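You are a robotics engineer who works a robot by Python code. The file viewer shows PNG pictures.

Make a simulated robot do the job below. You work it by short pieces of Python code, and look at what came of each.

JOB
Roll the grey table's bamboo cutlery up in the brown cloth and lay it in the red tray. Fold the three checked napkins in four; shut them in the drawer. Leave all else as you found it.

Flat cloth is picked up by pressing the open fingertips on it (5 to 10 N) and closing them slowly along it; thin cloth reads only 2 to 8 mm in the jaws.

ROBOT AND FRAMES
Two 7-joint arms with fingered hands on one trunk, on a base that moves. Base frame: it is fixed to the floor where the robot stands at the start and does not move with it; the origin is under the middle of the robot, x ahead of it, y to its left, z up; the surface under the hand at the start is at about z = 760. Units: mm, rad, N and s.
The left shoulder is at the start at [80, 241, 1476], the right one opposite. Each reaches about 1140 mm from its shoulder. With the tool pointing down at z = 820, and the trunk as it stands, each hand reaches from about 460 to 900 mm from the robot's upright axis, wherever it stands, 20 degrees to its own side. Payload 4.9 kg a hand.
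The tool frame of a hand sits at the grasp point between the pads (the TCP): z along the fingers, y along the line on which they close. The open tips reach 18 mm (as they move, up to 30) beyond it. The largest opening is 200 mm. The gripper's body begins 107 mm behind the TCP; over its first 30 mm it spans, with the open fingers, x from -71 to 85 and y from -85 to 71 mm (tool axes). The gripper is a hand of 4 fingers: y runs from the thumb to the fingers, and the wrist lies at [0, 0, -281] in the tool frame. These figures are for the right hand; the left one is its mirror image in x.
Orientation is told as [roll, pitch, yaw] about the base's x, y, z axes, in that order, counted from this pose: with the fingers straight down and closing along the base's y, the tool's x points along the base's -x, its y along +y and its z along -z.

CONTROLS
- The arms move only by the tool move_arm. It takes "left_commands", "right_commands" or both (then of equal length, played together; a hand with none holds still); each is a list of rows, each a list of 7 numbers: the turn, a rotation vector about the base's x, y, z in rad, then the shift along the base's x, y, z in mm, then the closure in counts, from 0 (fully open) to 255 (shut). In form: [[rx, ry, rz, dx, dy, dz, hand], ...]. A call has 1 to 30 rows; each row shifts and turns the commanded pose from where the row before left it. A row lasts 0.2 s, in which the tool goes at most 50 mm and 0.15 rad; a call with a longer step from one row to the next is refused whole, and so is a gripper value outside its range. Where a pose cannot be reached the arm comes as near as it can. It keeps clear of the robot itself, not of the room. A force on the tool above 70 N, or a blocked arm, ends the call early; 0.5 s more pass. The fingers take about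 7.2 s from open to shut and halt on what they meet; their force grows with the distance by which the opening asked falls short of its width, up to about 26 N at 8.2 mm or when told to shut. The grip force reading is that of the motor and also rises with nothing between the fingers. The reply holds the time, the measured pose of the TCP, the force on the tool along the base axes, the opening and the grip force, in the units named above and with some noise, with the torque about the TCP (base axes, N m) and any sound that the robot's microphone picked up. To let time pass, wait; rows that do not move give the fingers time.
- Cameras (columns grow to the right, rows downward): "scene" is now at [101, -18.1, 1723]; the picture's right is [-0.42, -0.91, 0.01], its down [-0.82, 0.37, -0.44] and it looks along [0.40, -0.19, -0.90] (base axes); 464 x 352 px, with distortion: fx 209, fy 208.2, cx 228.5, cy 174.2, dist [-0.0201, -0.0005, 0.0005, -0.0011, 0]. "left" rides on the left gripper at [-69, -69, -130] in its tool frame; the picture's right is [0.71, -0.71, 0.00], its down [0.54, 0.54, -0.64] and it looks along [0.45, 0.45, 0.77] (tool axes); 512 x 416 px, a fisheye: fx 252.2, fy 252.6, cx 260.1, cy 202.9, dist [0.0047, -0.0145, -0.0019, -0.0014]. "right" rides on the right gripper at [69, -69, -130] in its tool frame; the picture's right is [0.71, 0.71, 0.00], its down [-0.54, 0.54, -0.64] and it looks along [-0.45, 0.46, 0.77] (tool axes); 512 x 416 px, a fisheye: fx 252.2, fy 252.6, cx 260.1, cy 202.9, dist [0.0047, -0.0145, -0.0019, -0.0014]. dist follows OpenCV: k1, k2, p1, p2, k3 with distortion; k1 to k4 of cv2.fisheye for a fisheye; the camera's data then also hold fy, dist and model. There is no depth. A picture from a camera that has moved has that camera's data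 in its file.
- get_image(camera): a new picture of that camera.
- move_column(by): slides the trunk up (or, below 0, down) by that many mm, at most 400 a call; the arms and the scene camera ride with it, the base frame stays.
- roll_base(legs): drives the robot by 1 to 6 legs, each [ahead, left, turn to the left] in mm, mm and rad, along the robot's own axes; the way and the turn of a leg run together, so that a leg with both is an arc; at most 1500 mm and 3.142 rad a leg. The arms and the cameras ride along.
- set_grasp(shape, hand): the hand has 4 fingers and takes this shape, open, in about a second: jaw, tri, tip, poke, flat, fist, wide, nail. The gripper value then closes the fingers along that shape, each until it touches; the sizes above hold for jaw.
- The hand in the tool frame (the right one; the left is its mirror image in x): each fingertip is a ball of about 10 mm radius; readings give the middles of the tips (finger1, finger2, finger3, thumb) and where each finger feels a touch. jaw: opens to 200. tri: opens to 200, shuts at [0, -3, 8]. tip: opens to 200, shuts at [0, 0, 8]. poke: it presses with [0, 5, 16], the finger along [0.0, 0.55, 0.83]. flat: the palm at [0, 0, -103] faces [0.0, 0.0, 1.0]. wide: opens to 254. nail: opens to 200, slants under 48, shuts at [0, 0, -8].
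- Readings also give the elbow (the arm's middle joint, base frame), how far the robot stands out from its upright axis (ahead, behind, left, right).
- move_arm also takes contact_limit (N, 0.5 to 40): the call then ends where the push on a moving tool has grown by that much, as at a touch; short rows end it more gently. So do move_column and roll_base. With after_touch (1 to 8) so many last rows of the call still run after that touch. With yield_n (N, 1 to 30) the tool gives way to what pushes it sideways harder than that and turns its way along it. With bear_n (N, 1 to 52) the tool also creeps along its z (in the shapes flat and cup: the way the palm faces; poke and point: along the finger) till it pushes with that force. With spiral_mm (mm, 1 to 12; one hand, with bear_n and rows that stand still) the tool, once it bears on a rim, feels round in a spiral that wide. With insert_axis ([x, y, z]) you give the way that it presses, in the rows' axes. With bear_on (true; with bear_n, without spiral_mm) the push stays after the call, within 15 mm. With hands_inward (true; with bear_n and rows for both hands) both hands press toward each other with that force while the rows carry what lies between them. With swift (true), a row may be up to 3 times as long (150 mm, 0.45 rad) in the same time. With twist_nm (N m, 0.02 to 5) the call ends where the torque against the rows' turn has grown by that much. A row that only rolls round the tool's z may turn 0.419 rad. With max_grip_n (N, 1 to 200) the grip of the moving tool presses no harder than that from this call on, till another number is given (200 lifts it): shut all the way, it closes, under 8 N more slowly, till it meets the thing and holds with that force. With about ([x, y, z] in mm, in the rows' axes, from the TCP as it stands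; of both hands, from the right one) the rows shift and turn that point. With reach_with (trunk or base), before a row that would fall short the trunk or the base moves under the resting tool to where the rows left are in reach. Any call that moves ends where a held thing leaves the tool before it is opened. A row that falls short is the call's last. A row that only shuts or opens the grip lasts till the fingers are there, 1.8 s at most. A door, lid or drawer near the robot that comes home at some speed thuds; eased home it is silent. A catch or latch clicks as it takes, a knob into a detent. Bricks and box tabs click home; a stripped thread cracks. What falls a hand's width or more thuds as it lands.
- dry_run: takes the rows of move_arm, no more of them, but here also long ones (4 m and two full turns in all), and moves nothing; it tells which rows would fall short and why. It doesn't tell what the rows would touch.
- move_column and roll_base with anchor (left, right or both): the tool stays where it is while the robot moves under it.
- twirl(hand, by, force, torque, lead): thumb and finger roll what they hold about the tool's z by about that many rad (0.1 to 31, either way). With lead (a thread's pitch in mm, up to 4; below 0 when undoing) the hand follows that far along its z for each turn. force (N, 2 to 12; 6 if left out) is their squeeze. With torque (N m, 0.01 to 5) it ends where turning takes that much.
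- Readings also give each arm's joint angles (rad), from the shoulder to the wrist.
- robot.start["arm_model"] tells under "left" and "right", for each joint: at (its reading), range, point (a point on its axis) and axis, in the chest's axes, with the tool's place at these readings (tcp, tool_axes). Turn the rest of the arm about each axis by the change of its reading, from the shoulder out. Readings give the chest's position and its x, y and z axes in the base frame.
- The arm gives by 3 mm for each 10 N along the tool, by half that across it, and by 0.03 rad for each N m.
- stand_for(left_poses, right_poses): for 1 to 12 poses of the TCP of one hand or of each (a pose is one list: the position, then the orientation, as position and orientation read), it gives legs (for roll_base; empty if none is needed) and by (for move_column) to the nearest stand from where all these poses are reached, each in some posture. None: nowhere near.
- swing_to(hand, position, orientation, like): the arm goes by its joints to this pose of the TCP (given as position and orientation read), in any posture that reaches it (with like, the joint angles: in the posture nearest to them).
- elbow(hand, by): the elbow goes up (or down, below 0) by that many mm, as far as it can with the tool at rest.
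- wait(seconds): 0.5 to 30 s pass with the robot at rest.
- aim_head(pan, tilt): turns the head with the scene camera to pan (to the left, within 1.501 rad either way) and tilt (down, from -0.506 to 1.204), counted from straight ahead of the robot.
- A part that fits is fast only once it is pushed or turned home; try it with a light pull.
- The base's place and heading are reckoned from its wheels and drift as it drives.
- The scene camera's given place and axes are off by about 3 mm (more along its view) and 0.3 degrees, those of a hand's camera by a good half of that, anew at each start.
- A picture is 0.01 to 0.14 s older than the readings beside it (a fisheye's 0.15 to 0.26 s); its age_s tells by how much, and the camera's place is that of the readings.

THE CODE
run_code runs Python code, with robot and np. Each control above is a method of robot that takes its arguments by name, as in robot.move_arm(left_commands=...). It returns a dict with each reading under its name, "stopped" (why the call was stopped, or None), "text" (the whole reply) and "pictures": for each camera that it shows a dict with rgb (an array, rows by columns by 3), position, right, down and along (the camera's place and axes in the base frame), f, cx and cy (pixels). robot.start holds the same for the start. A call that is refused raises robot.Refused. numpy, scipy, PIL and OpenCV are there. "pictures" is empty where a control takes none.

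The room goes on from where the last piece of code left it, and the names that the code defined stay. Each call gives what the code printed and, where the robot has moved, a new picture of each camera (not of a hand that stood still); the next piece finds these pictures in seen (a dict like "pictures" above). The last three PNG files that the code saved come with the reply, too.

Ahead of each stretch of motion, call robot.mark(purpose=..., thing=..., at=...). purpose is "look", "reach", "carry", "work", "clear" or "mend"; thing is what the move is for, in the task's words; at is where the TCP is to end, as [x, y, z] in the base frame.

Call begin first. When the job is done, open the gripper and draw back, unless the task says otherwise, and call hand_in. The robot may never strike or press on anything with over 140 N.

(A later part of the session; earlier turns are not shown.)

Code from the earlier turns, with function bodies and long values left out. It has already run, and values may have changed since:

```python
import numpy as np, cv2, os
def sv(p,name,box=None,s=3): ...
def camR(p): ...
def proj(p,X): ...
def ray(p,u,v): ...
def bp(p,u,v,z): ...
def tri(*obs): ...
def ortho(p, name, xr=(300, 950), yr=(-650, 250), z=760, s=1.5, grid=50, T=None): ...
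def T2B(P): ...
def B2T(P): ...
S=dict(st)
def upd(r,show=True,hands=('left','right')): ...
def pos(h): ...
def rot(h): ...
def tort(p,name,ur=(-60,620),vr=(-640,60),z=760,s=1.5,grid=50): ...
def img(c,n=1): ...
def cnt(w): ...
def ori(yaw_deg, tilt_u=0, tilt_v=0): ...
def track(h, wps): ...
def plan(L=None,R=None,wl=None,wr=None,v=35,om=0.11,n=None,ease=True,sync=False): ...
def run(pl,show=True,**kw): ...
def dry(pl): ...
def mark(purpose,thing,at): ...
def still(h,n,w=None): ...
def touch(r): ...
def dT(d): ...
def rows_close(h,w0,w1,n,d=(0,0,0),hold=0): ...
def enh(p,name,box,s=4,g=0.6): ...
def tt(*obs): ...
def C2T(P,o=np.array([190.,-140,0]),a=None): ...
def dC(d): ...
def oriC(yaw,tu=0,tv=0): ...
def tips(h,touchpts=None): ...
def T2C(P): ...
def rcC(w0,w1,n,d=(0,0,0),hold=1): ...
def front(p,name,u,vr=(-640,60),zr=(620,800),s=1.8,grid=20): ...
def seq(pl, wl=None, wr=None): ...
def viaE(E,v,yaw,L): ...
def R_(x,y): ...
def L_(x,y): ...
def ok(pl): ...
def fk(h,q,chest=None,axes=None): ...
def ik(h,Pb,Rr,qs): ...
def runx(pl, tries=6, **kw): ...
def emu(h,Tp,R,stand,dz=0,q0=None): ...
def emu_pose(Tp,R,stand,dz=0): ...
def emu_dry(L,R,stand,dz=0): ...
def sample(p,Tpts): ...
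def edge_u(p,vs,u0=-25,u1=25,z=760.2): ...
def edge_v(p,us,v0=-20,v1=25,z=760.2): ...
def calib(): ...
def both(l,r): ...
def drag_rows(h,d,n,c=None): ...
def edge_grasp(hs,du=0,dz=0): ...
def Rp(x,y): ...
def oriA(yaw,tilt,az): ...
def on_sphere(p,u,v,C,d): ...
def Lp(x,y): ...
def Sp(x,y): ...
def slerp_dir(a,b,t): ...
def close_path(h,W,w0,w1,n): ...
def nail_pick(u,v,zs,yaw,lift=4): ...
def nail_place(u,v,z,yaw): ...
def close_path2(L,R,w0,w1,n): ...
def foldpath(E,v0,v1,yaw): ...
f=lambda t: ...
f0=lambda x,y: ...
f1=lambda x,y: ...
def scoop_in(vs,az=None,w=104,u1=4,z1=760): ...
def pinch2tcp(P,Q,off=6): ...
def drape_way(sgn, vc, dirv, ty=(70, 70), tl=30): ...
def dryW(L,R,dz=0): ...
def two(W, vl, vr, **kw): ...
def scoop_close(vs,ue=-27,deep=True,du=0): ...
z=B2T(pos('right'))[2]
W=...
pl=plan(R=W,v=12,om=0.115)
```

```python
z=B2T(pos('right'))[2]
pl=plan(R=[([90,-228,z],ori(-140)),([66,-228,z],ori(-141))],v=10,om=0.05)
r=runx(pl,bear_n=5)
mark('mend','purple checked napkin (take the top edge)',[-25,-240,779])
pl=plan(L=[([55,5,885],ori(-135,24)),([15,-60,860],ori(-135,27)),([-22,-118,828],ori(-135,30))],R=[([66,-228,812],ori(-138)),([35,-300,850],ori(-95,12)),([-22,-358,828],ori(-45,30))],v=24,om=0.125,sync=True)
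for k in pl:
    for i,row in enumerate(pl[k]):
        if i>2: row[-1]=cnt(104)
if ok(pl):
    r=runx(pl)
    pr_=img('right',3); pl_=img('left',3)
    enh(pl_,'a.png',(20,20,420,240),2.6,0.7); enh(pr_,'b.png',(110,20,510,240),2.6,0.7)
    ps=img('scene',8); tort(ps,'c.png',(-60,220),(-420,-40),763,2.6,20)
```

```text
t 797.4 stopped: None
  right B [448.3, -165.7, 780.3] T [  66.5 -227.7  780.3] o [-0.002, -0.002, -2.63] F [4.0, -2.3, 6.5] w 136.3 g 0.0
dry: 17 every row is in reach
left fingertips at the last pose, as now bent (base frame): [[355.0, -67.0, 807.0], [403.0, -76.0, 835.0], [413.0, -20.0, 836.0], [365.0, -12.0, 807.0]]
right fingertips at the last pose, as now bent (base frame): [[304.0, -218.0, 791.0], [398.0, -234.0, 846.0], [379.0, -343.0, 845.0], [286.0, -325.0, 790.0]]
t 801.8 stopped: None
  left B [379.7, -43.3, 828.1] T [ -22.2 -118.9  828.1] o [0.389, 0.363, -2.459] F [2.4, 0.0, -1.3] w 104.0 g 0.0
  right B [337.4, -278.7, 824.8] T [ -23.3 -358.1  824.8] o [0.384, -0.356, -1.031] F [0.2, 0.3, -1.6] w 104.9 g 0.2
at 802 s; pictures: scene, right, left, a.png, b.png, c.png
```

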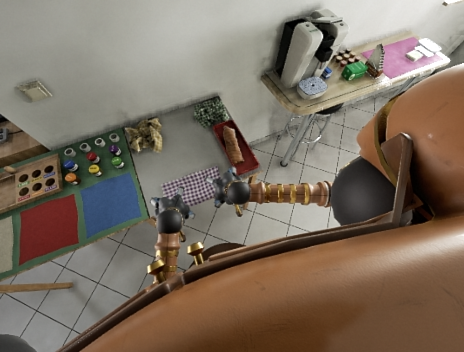

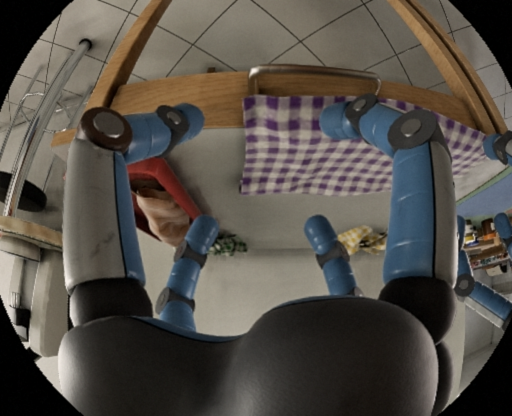

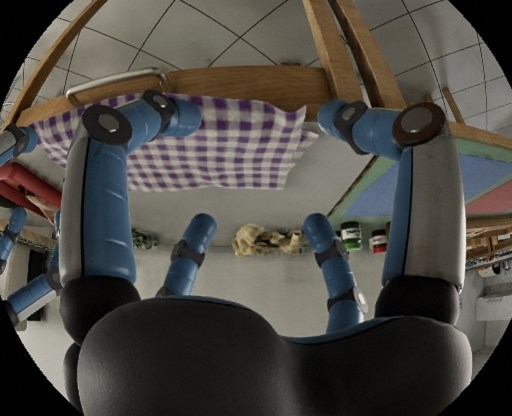

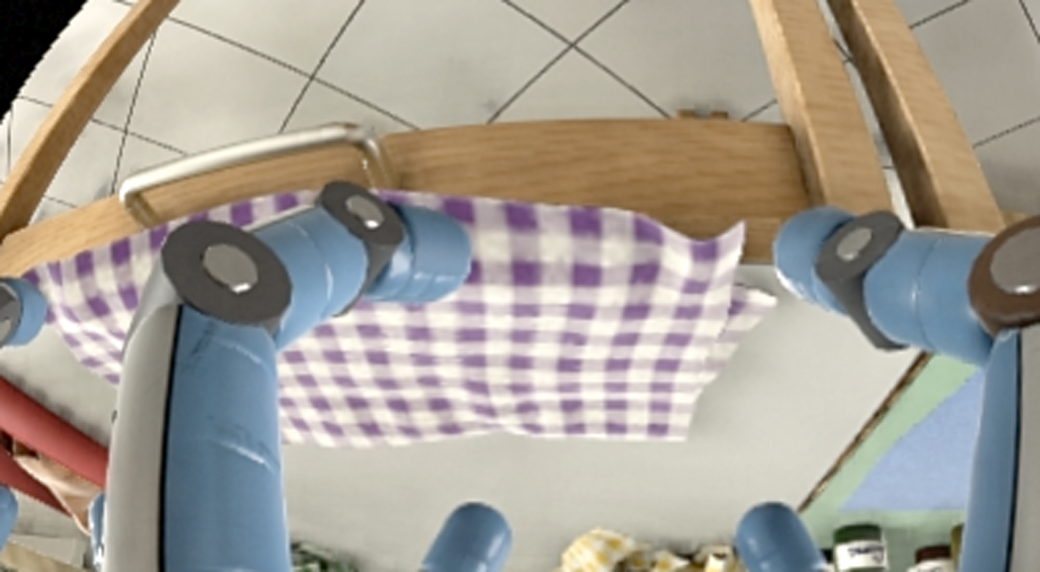

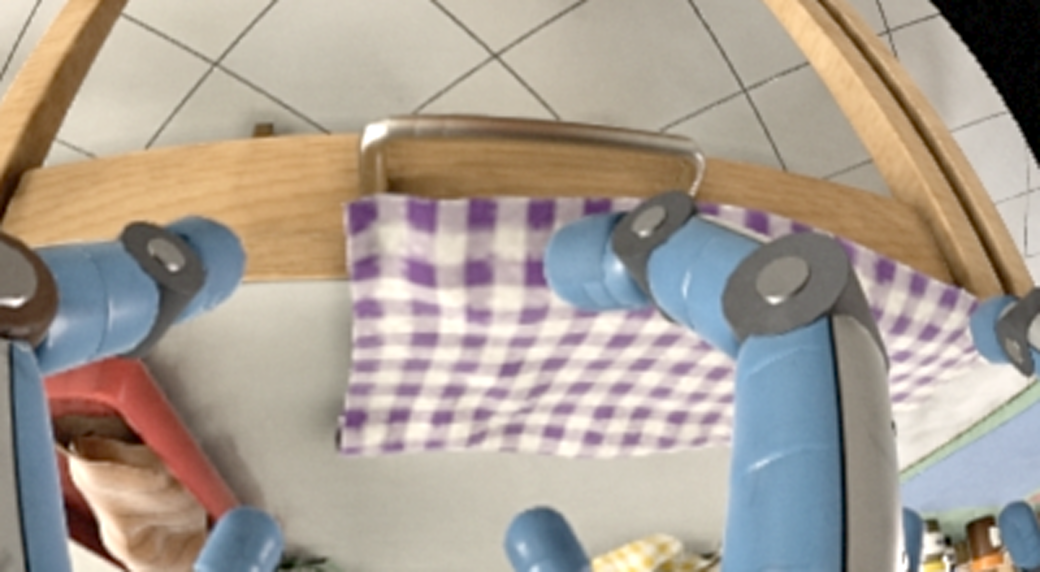

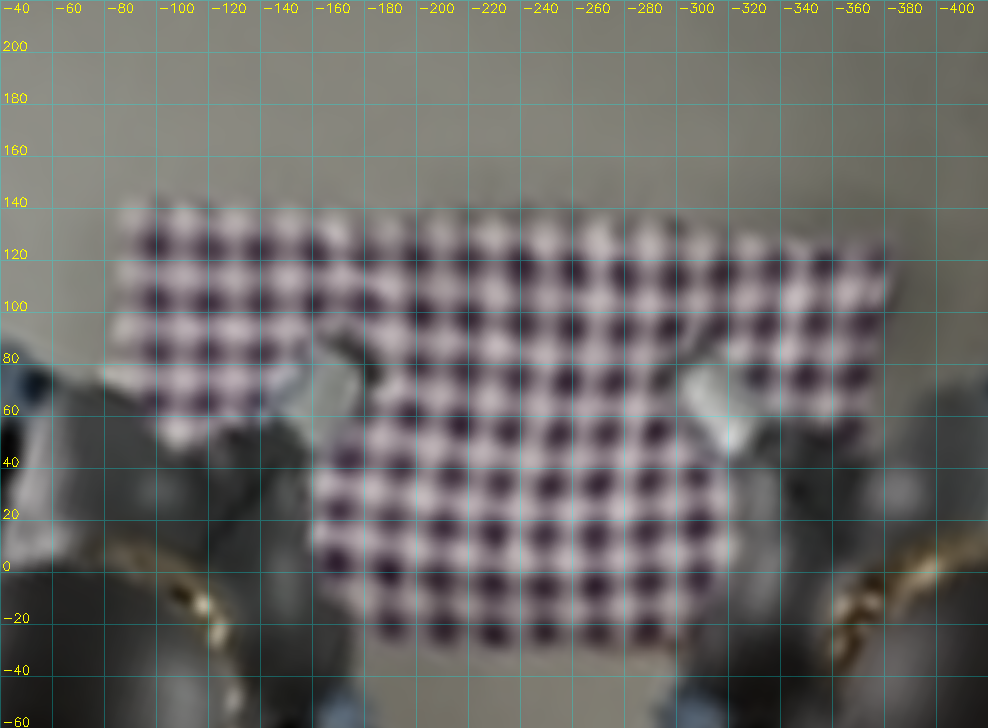

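```python
fl=lambda x,y:(pl_,20+x/2.6,20+y/2.6); fr=lambda x,y:(pr_,110+x/2.6,20+y/2.6)
print('top L',tt(fl(744,221),fr(972,292)),B2T(bp(pl_,20+744/2.6,20+221/2.6,757)))
print('top R',tt(fl(22,275),fr(344,204)))
print('bot L',B2T(bp(pl_,20+777/2.6,20+300/2.6,762)),'side L at edge',B2T(bp(pl_,20+738/2.6,20+265/2.6,762)),'side R',B2T(bp(pr_,110+349/2.6,20+281/2.6,762)))
```

```text
top L (array([  1.5, -77. , 732.5]), array([1.2, 1.2])) [-23.60206797 -83.17297791 757.        ]
top R (array([ -31.7, -371.5,  752.1]), array([0.8, 0.8]))
bot L [ 10.49607113 -66.9349494  762.        ] side L at edge [ -8.07676334 -83.28299831 762.        ] side R [  -5.50292752 -371.22884689  762.        ]
at 802 s; pictures: none, as the robot has not moved
```

```python
def scoop_close(vs,ue=-27,deep=False):
    ws=np.linspace(104,0,20)
    ws=np.r_[104,ws] if deep else ws[1:]
    out={}
    for h,v in vs.items():
        e=ue[h] if isinstance(ue,dict) else ue
        f=(e+19)/(-8.0)   # 0 at -19, 1 at -27
        K=([(104,20,755),(93,15.6,762),(82,3,764.5)] if deep else [(104,4,757)])+[(70,-4-f,771.5),(40,-10.5-4*f,778),(20,-15-6*f,780),(0,e,779)]
        Kw=np.array([k[0] for k in K])[::-1]; Ku=np.array([k[1] for k in K])[::-1]; Kz=np.array([k[2] for k in K])[::-1]
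        p=B2T(pos(h)); rows=[]
        for i,w in enumerate(ws):
            q=np.array([np.interp(w,Kw,Ku),v,np.interp(w,Kw,Kz)])
            if deep and i==0: q=(p+q)/2
            rows.append([0,0,0]+dT(q-p)+[cnt(w) if w>0.5 else 255]); p=q
        rows.append([0,0,0,0,0,0,255])
        out[h+'_commands']=rows
    return out
vs={'left':-110,'right':-347}
pl=scoop_in(vs,z1=757)
if ok(pl):
    r=runx(pl)
    r=runx(scoop_close(vs,ue={'left':-19,'right':-24}),max_grip_n=12)
    print(S['left_fingertips'],S['right_fingertips'])
    pl_=img('left',2); enh(pl_,'a.png',(160,100,360,260),5,0.6)
    pr_=img('right',2); enh(pr_,'b.png',(160,100,360,260),5,0.6)
```

```text
dry: 12 every row is in reach
left fingertips at the last pose, as now bent (base frame): [[378.0, -78.0, 718.0], [433.0, -88.0, 785.0], [448.0, -2.0, 786.0], [393.0, 8.0, 718.0]]
right fingertips at the last pose, as now bent (base frame): [[352.0, -226.0, 718.0], [408.0, -236.0, 785.0], [393.0, -322.0, 785.0], [337.0, -312.0, 718.0]]
t 804.7 stopped: None
  left B [407.1, -39.1, 757.0] T [   4.1 -110.   757. ] o [0.698, 0.572, -2.314] F [2.7, -1.9, -4.1] w 104.3 g 0.0
  right B [366.0, -272.7, 757.0] T [   3.8 -347.2  757. ] o [0.702, -0.565, -1.173] F [1.0, 0.8, -1.3] w 104.9 g 0.0
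t 809.2 stopped: None
  left B [383.8, -34.9, 778.7] T [ -19.6 -109.9  778.7] o [0.698, 0.574, -2.313] F [0.7, -2.3, -2.3] w 14.5 g 12.1
  right B [338.2, -267.8, 778.1] T [ -24.4 -347.2  778.1] o [0.702, -0.567, -1.173] F [1.9, -1.3, -1.1] w 0.0 g 12.0
[[-9.1, -2.0, 4.5], [2.1, 12.2, 5.2], [11.4, 1.5, 5.6], [-0.2, -13.9, 5.7]] [[11.9, 0.9, 10.1], [-1.1, 15.1, 9.9], [-10.1, 3.3, 10.3], [0.5, -11.7, 10.3]]
at 812 s; pictures: scene, right, left, a.png, b.png
```

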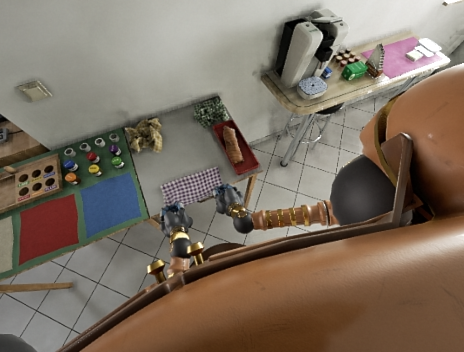

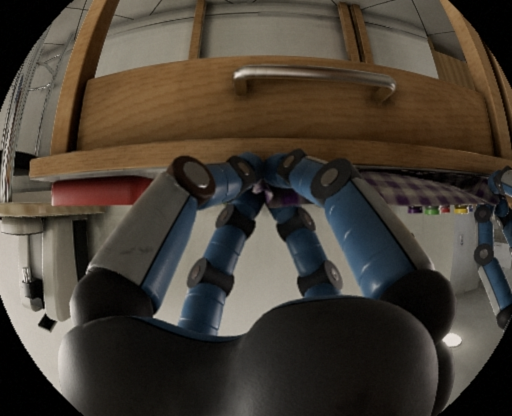

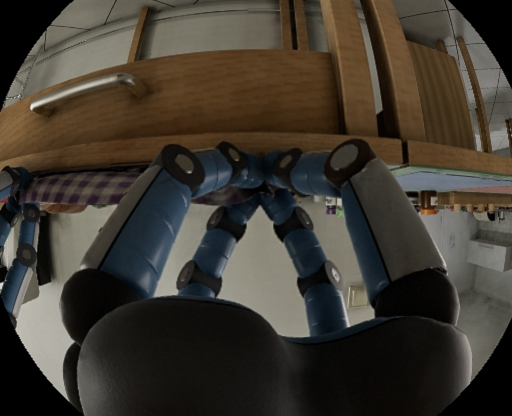

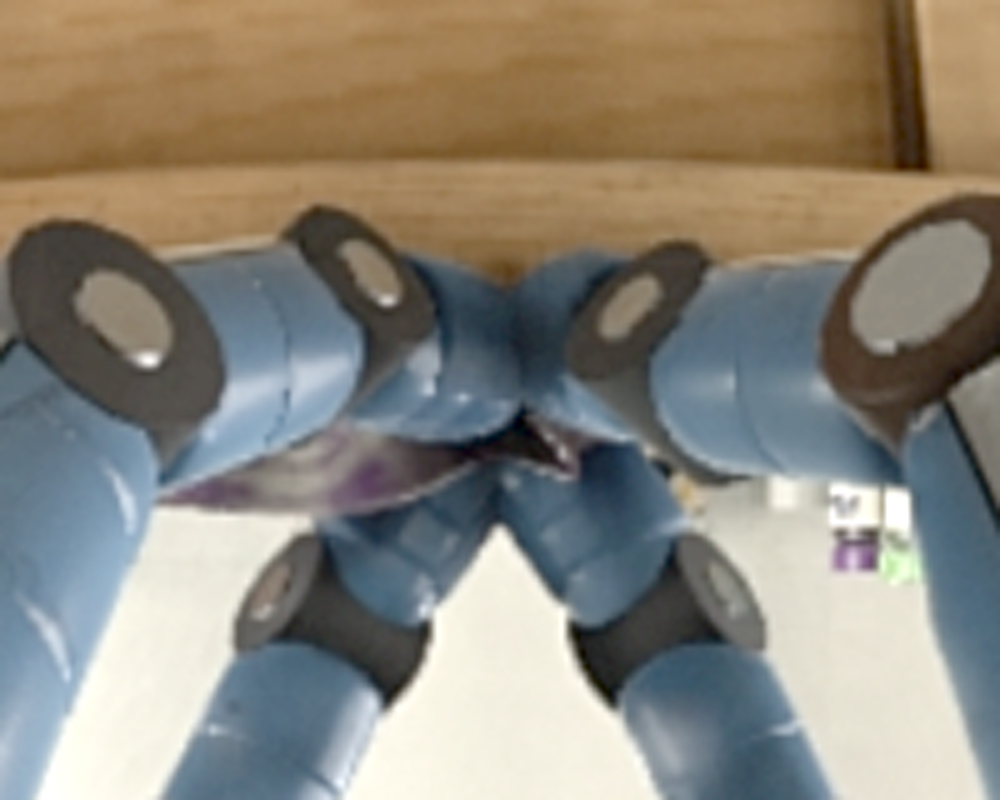

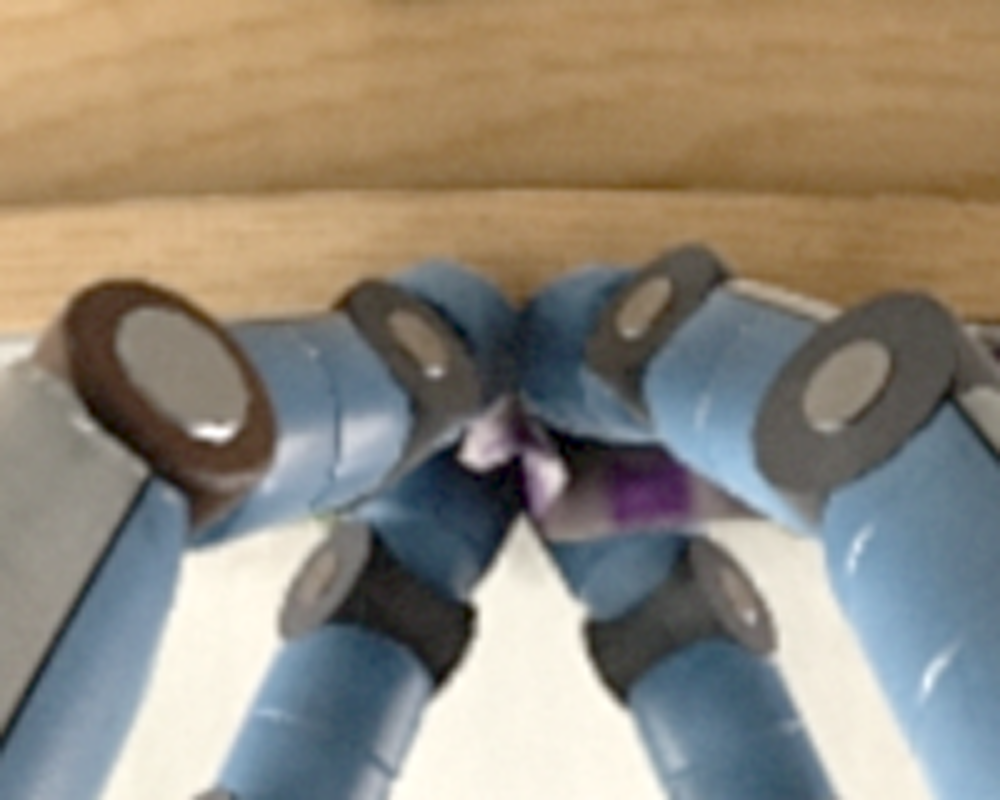

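```python
mark('mend','purple checked napkin (lay the top layer edge on edge)',[15,-222,785])
E1=[(5,815,43),(60,868,30),(118,888,20)]
pl=plan(L=foldpath(E1,-110,-103,-135),R=foldpath(E1,-347,-343,-45),v=18,sync=True)
if ok(pl):
    r=runx(pl)
    pl_=img('left',3); pr_=img('right',3)
    tort(pl_,'a.png',(-30,200),(-420,-40),762,2.6,20)
    tort(pr_,'b.png',(-30,200),(-420,-40),762,2.6,20)
```

```text
dry: 13 every row is in reach
left fingertips at the last pose, as now bent (base frame): [[512.0, -56.0, 888.0], [528.0, -60.0, 894.0], [530.0, -46.0, 893.0], [513.0, -41.0, 886.0]]
right fingertips at the last pose, as now bent (base frame): [[476.0, -277.0, 884.0], [493.0, -280.0, 891.0], [488.0, -294.0, 890.0], [472.0, -294.0, 884.0]]
t 814.9 stopped: None
  left B [518.0, -51.4, 895.7] T [ 115.5 -103.1  895.7] o [0.258, 0.246, -2.496] F [2.4, -0.9, -3.4] w 14.5 g 12.0
  right B [477.1, -287.4, 895.6] T [ 115.8 -342.6  895.6] o [0.25, -0.25, -0.988] F [0.5, -0.4, -1.6] w 0.0 g 12.0
at 815 s; pictures: scene, right, left, a.png, b.png
```

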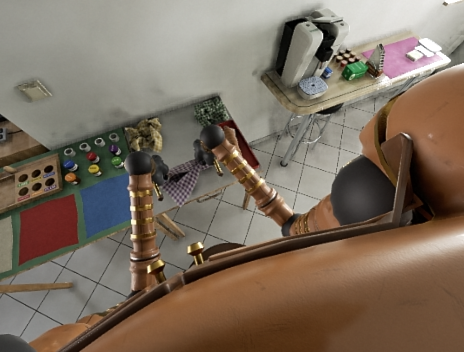

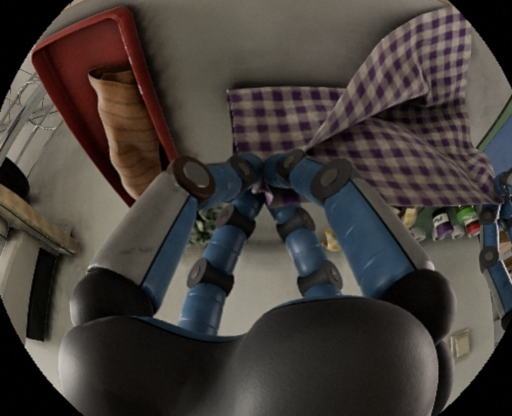

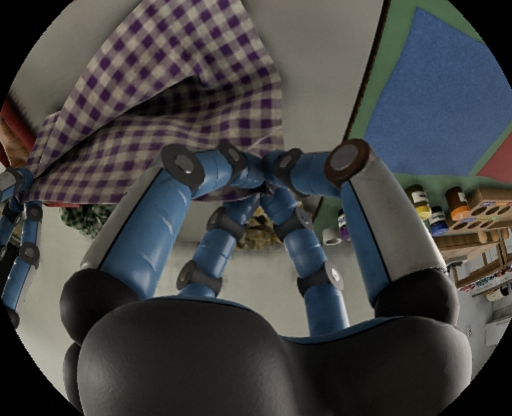

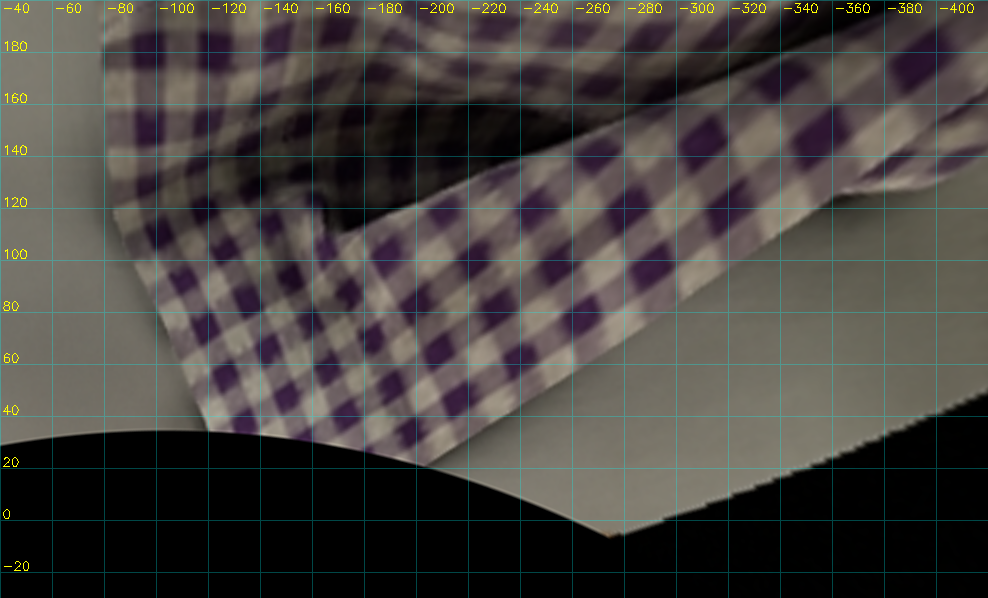

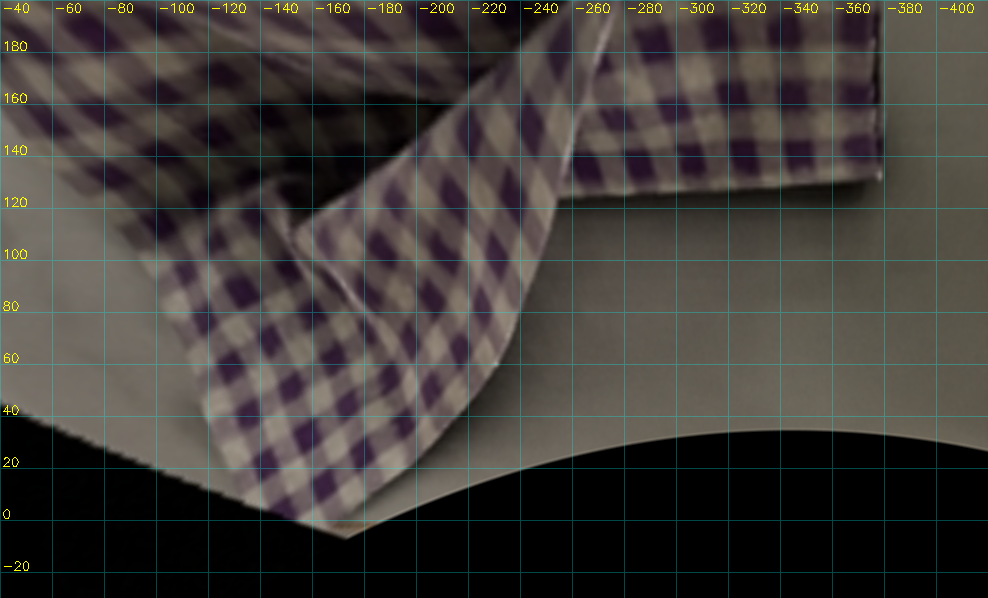

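```python
pl=plan(L=foldpath([(70,872,28),(32,838,36),(20,822,38)],-103,-106,-135),R=foldpath([(60,866,30),(5,815,42),(-16,778,48)],-343,-346,-45),v=14,sync=True)
if ok(pl):
    r=runx(pl)
    pl_=img('left',3); pr_=img('right',3)
    enh(pl_,'a.png',(0,0,400,260),2.6,0.7); enh(pr_,'b.png',(210,60,512,260),3.3,0.7)
    tort(pl_,'c.png',(-40,200),(-380,-40),762,2.8,20)
```

```text
dry: 16 every row is in reach
left fingertips at the last pose, as now bent (base frame): [[415.0, -42.0, 819.0], [429.0, -46.0, 829.0], [431.0, -32.0, 829.0], [416.0, -27.0, 817.0]]
right fingertips at the last pose, as now bent (base frame): [[345.0, -258.0, 772.0], [358.0, -259.0, 786.0], [353.0, -274.0, 784.0], [342.0, -275.0, 771.0]]
t 818.6 stopped: None
  left B [418.7, -36.9, 827.5] T [  15.2 -105.9  827.5] o [0.506, 0.449, -2.409] F [2.2, -2.8, -2.4] w 14.5 g 11.8
  right B [339.9, -265.9, 783.1] T [ -23.1 -345.   783.1] o [0.668, -0.553, -1.152] F [2.1, 2.0, 0.0] w 0.0 g 12.6
at 819 s; pictures: scene, right, left, a.png, b.png, c.png
```

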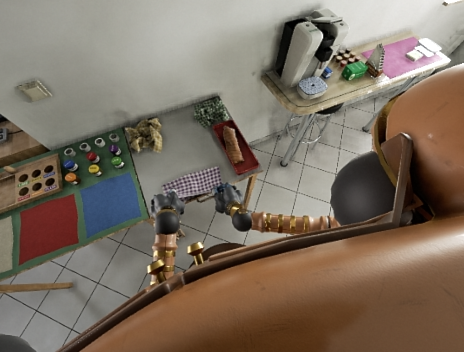

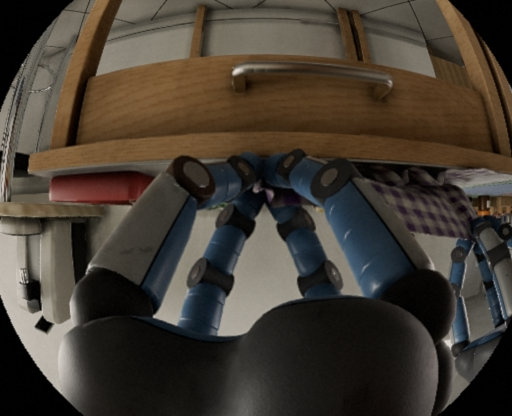

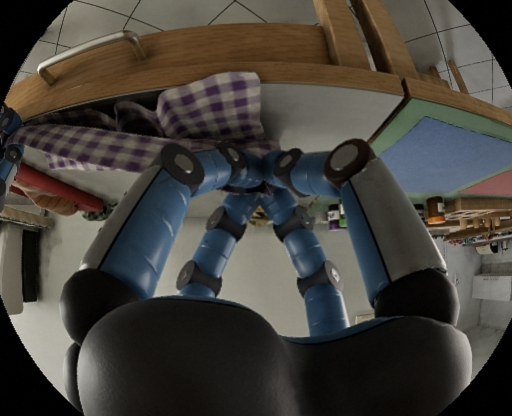

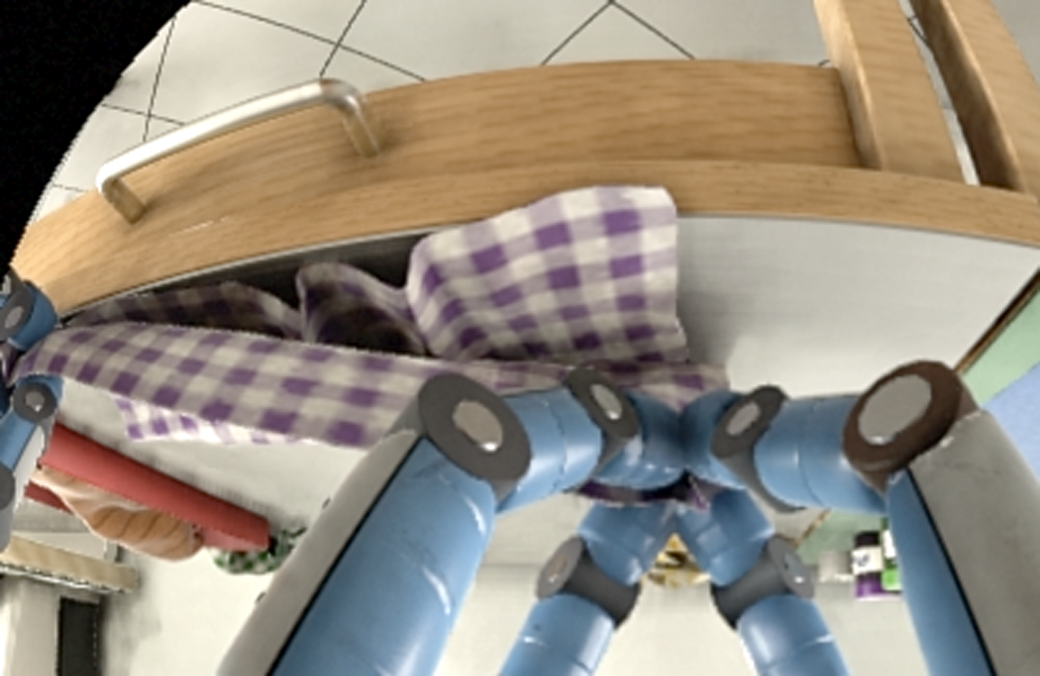

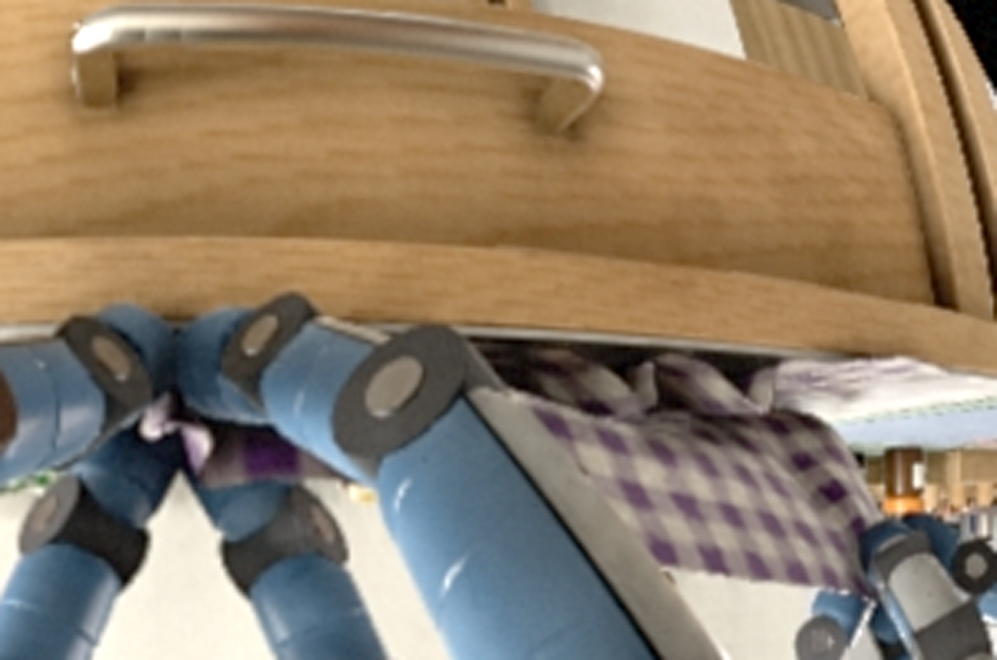

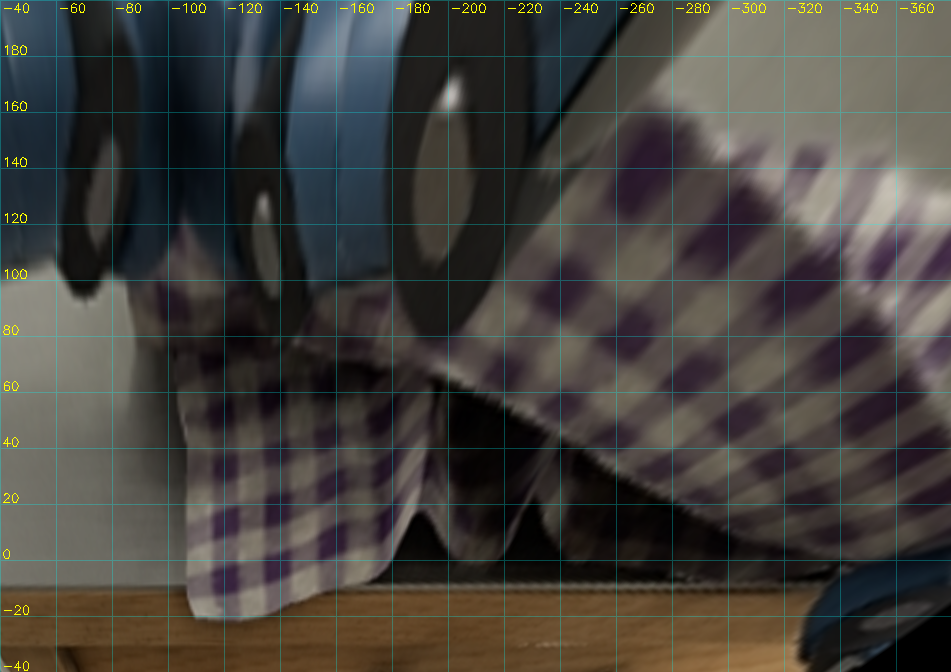

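```python
pl=plan(L=[([9,-124,805],ori(-135,28)),([7,-128,786],ori(-135,24))],v=10)
r=runx(pl)
r=runx(still('left',2),bear_n=3)
r=runx({'left_commands':drag_rows('left',[2,27,0],5)},bear_n=3)
pl_=img('left',3); pr_=img('right',3)
enh(pl_,'a.png',(0,60,400,260),2.6,0.7); enh(pr_,'b.png',(210,60,512,260),3.3,0.7)
ps=img('scene',8); tort(ps,'c.png',(-60,220),(-420,-40),763,2.6,20)
```

```text
t 820.3 stopped: None
  left B [406.6, -57.3, 785.9] T [   6.7 -128.1  785.9] o [0.302, 0.293, -2.487] F [-0.8, 0.5, -2.1] w 14.5 g 12.1
t 821.0 stopped: None
  left B [407.5, -57.7, 783.9] T [   7.7 -128.3  783.9] o [0.302, 0.293, -2.487] F [0.2, 1.1, -2.3] w 14.5 g 12.6
t 822.7 stopped: None
  left B [415.9, -33.1, 781.0] T [  11.7 -102.6  781. ] o [0.304, 0.292, -2.489] F [-1.2, -3.5, 0.1] w 14.2 g 11.9
at 823 s; pictures: scene, left, a.png, b.png, c.png
```

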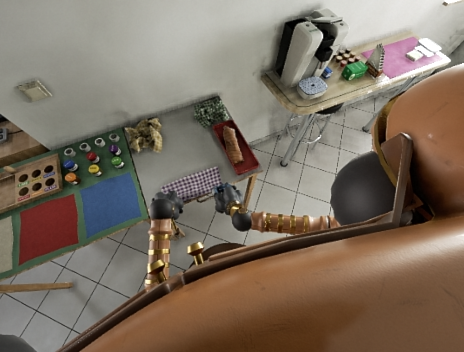

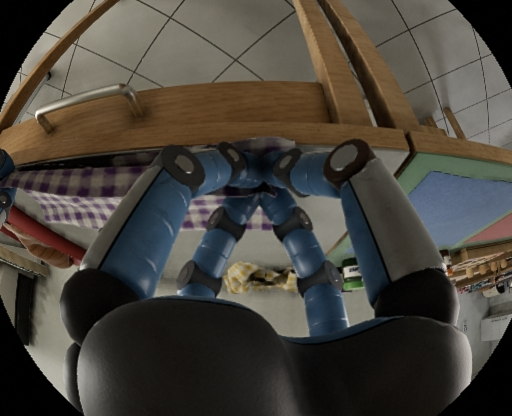

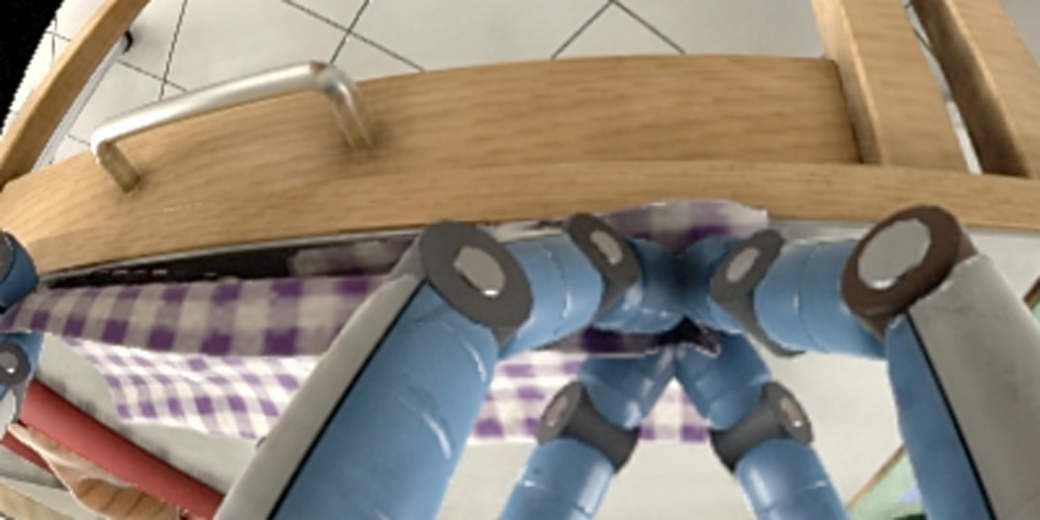

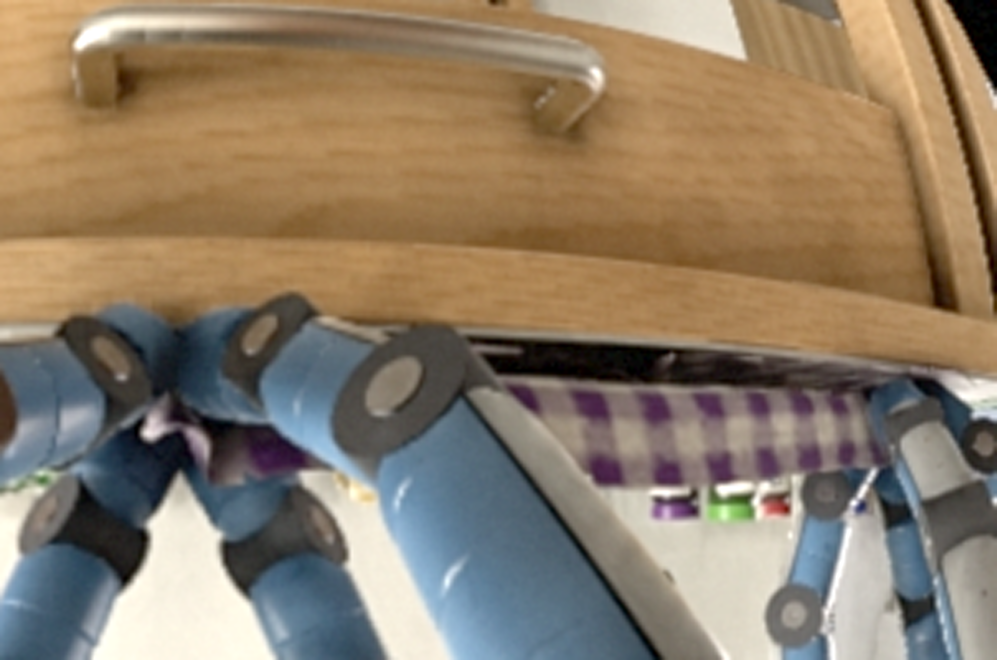

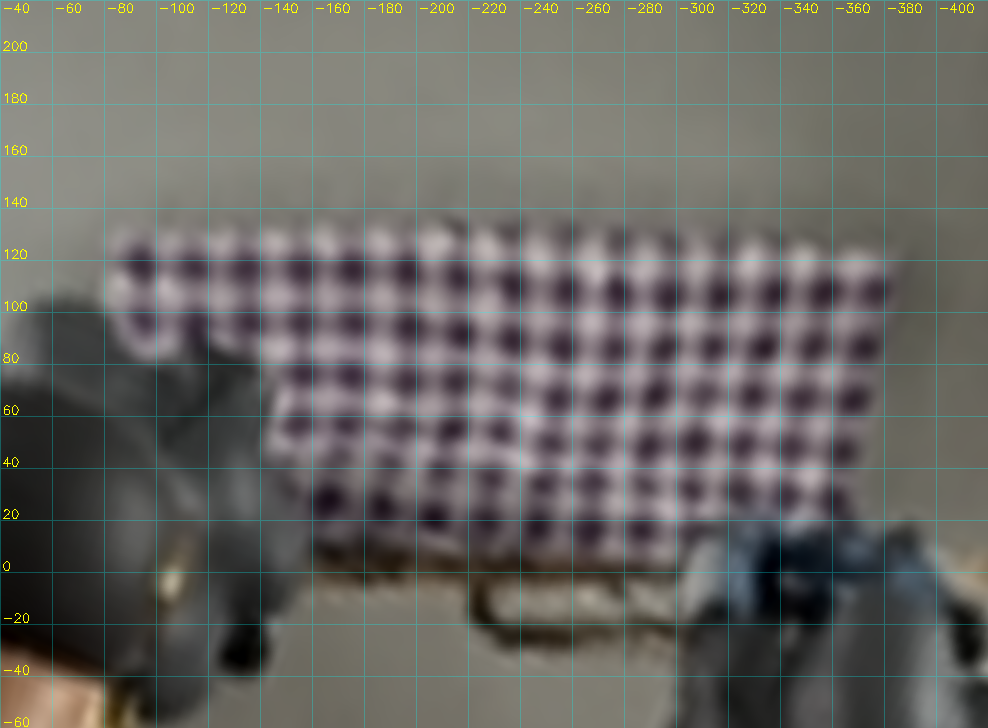

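```python
mark('clear','purple checked napkin',[-30,-230,830])
r=runx(both(rows_close('left',14,52,8,(-10,0,16)),rows_close('right',0,52,8,(-4,0,2))))
pl=plan(L=[([-28,-102,800],ori(-135,26)),([-42,-85,835],ori(-135,28)),([-10,-20,880],ori(-135,25))],R=[([-52,-346,788],ori(-45,45)),([-50,-335,830],ori(-45,32)),([0,-270,865],ori(-45,14))],wl=60,wr=110,v=18,sync=True)
if ok(pl):
    r=runx(pl)
    pl_=img('left',3); pr_=img('right',3)
    tort(pl_,'a.png',(-60,180),(-420,-40),763,2.6,20)
    tort(pr_,'b.png',(-60,180),(-420,-40),763,2.6,20)
    enh(pr_,'c.png',(110,20,510,240),2.6,0.7)
```

```text
t 824.7 stopped: None
  left B [406.9, -29.9, 795.3] T [   2.3 -101.   795.3] o [0.302, 0.293, -2.487] F [1.5, -0.1, -1.3] w 51.8 g 0.0
  right B [336.4, -266.4, 785.8] T [ -26.4 -346.1  785.8] o [0.667, -0.555, -1.152] F [0.8, 0.3, -1.4] w 52.1 g 0.0
dry: 12 every row is in reach
left fingertips at the last pose, as now bent (base frame): [[385.0, 30.0, 862.0], [430.0, 22.0, 883.0], [438.0, 72.0, 883.0], [394.0, 80.0, 862.0]]
right fingertips at the last pose, as now bent (base frame): [[358.0, -167.0, 851.0], [406.0, -176.0, 863.0], [397.0, -224.0, 863.0], [349.0, -217.0, 851.0]]
t 827.6 stopped: None
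  left B [408.5, 52.5, 880.1] T [-10.3 -19.6 880.1] o [0.321, 0.304, -2.478] F [-0.2, -2.4, -1.6] w 59.7 g 0.0
  right B [375.5, -195.1, 864.5] T [-2.000e-01 -2.691e+02  8.645e+02] o [0.175, -0.166, -0.979] F [0.1, -0.6, -0.4] w 109.9 g 0.1
at 828 s; pictures: scene, right, left, a.png, b.png, c.png
```

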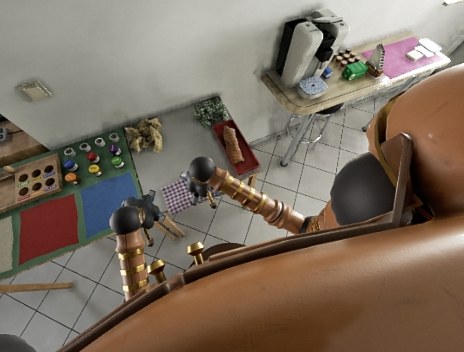

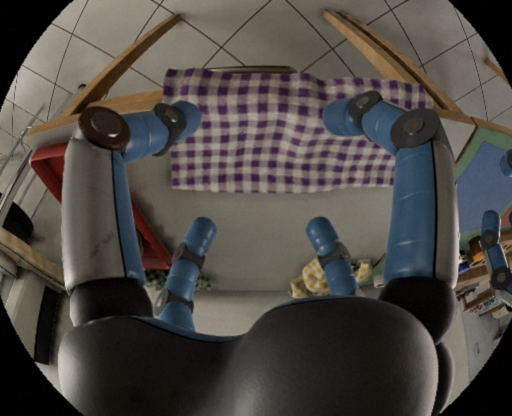

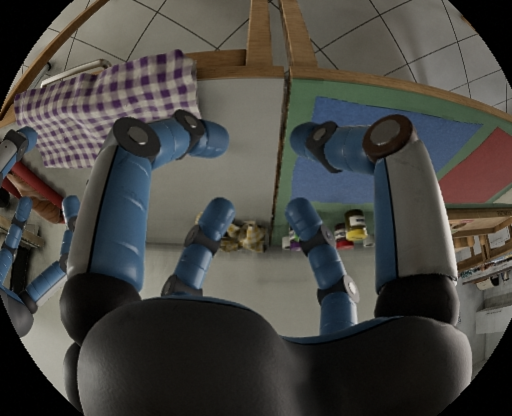

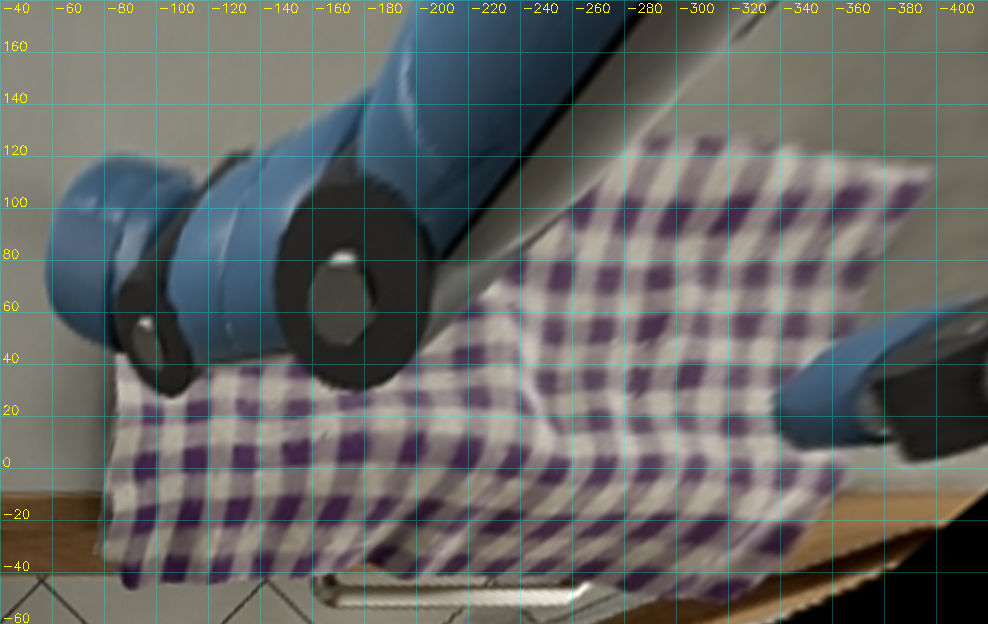

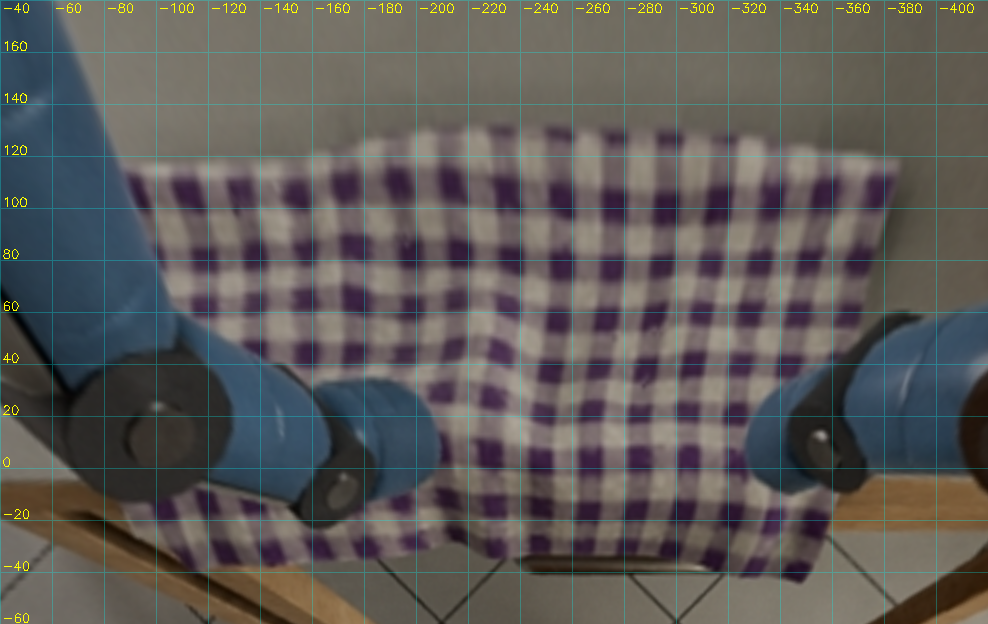

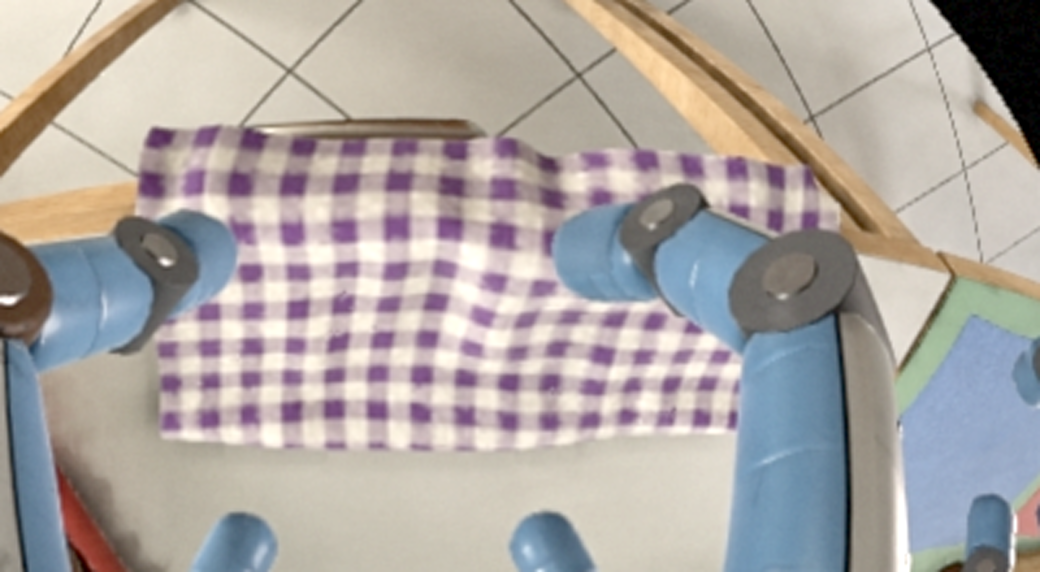

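```python
mark('work','purple checked napkin (turn the strip for the second fold)',[115,-192,781])
pl=plan(R=[([45,-238,835],ori(-45,4)),([60,-230,805],ori(-45)),([60,-230,785],ori(-45))],wr=124,v=18)
r=runx(pl)
r=runx(still('right',2),bear_n=5)
z=B2T(pos('right'))[2]
pl=plan(R=[([120,-226,z],ori(-40)),([155,-212,z],ori(-5)),([152,-198,z],ori(30)),([135,-192,z],ori(49))],v=12,om=0.11)
if ok(pl):
    r=runx(pl,bear_n=5)
    pl_=img('left',3); pr_=img('right',3)
    tort(pl_,'a.png',(-60,320),(-360,-80),763,2.6,20)
    tort(pr_,'b.png',(-60,320),(-360,-80),763,2.6,20)
    ps=img('scene',8); tort(ps,'c.png',(-60,320),(-360,-80),763,2.6,20)
```

```text
t 829.8 stopped: None
  right B [442.3, -167.5, 785.5] T [  60.9 -230.5  785.5] o [0.002, -0.005, -0.96] F [-0.9, -1.1, -0.7] w 122.8 g 0.1
t 830.7 stopped: None
  right B [442.5, -167.0, 781.5] T [  61.  -229.9  781.5] o [0.002, -0.005, -0.96] F [-1.2, -0.9, -1.2] w 122.8 g 0.1
dry: 22 every row is in reach
right fingertips at the last pose, as now bent (base frame): [[466.0, -188.0, 774.0], [476.0, -88.0, 774.0], [577.0, -97.0, 773.0], [566.0, -198.0, 773.0]]
t 835.7 stopped: None
  right B [522.6, -142.4, 779.9] T [ 135.7 -191.9  779.9] o [0.002, 0.009, 0.682] F [2.9, -0.3, 5.6] w 123.4 g 0.0
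at 836 s; pictures: scene, right, a.png, b.png, c.png
```

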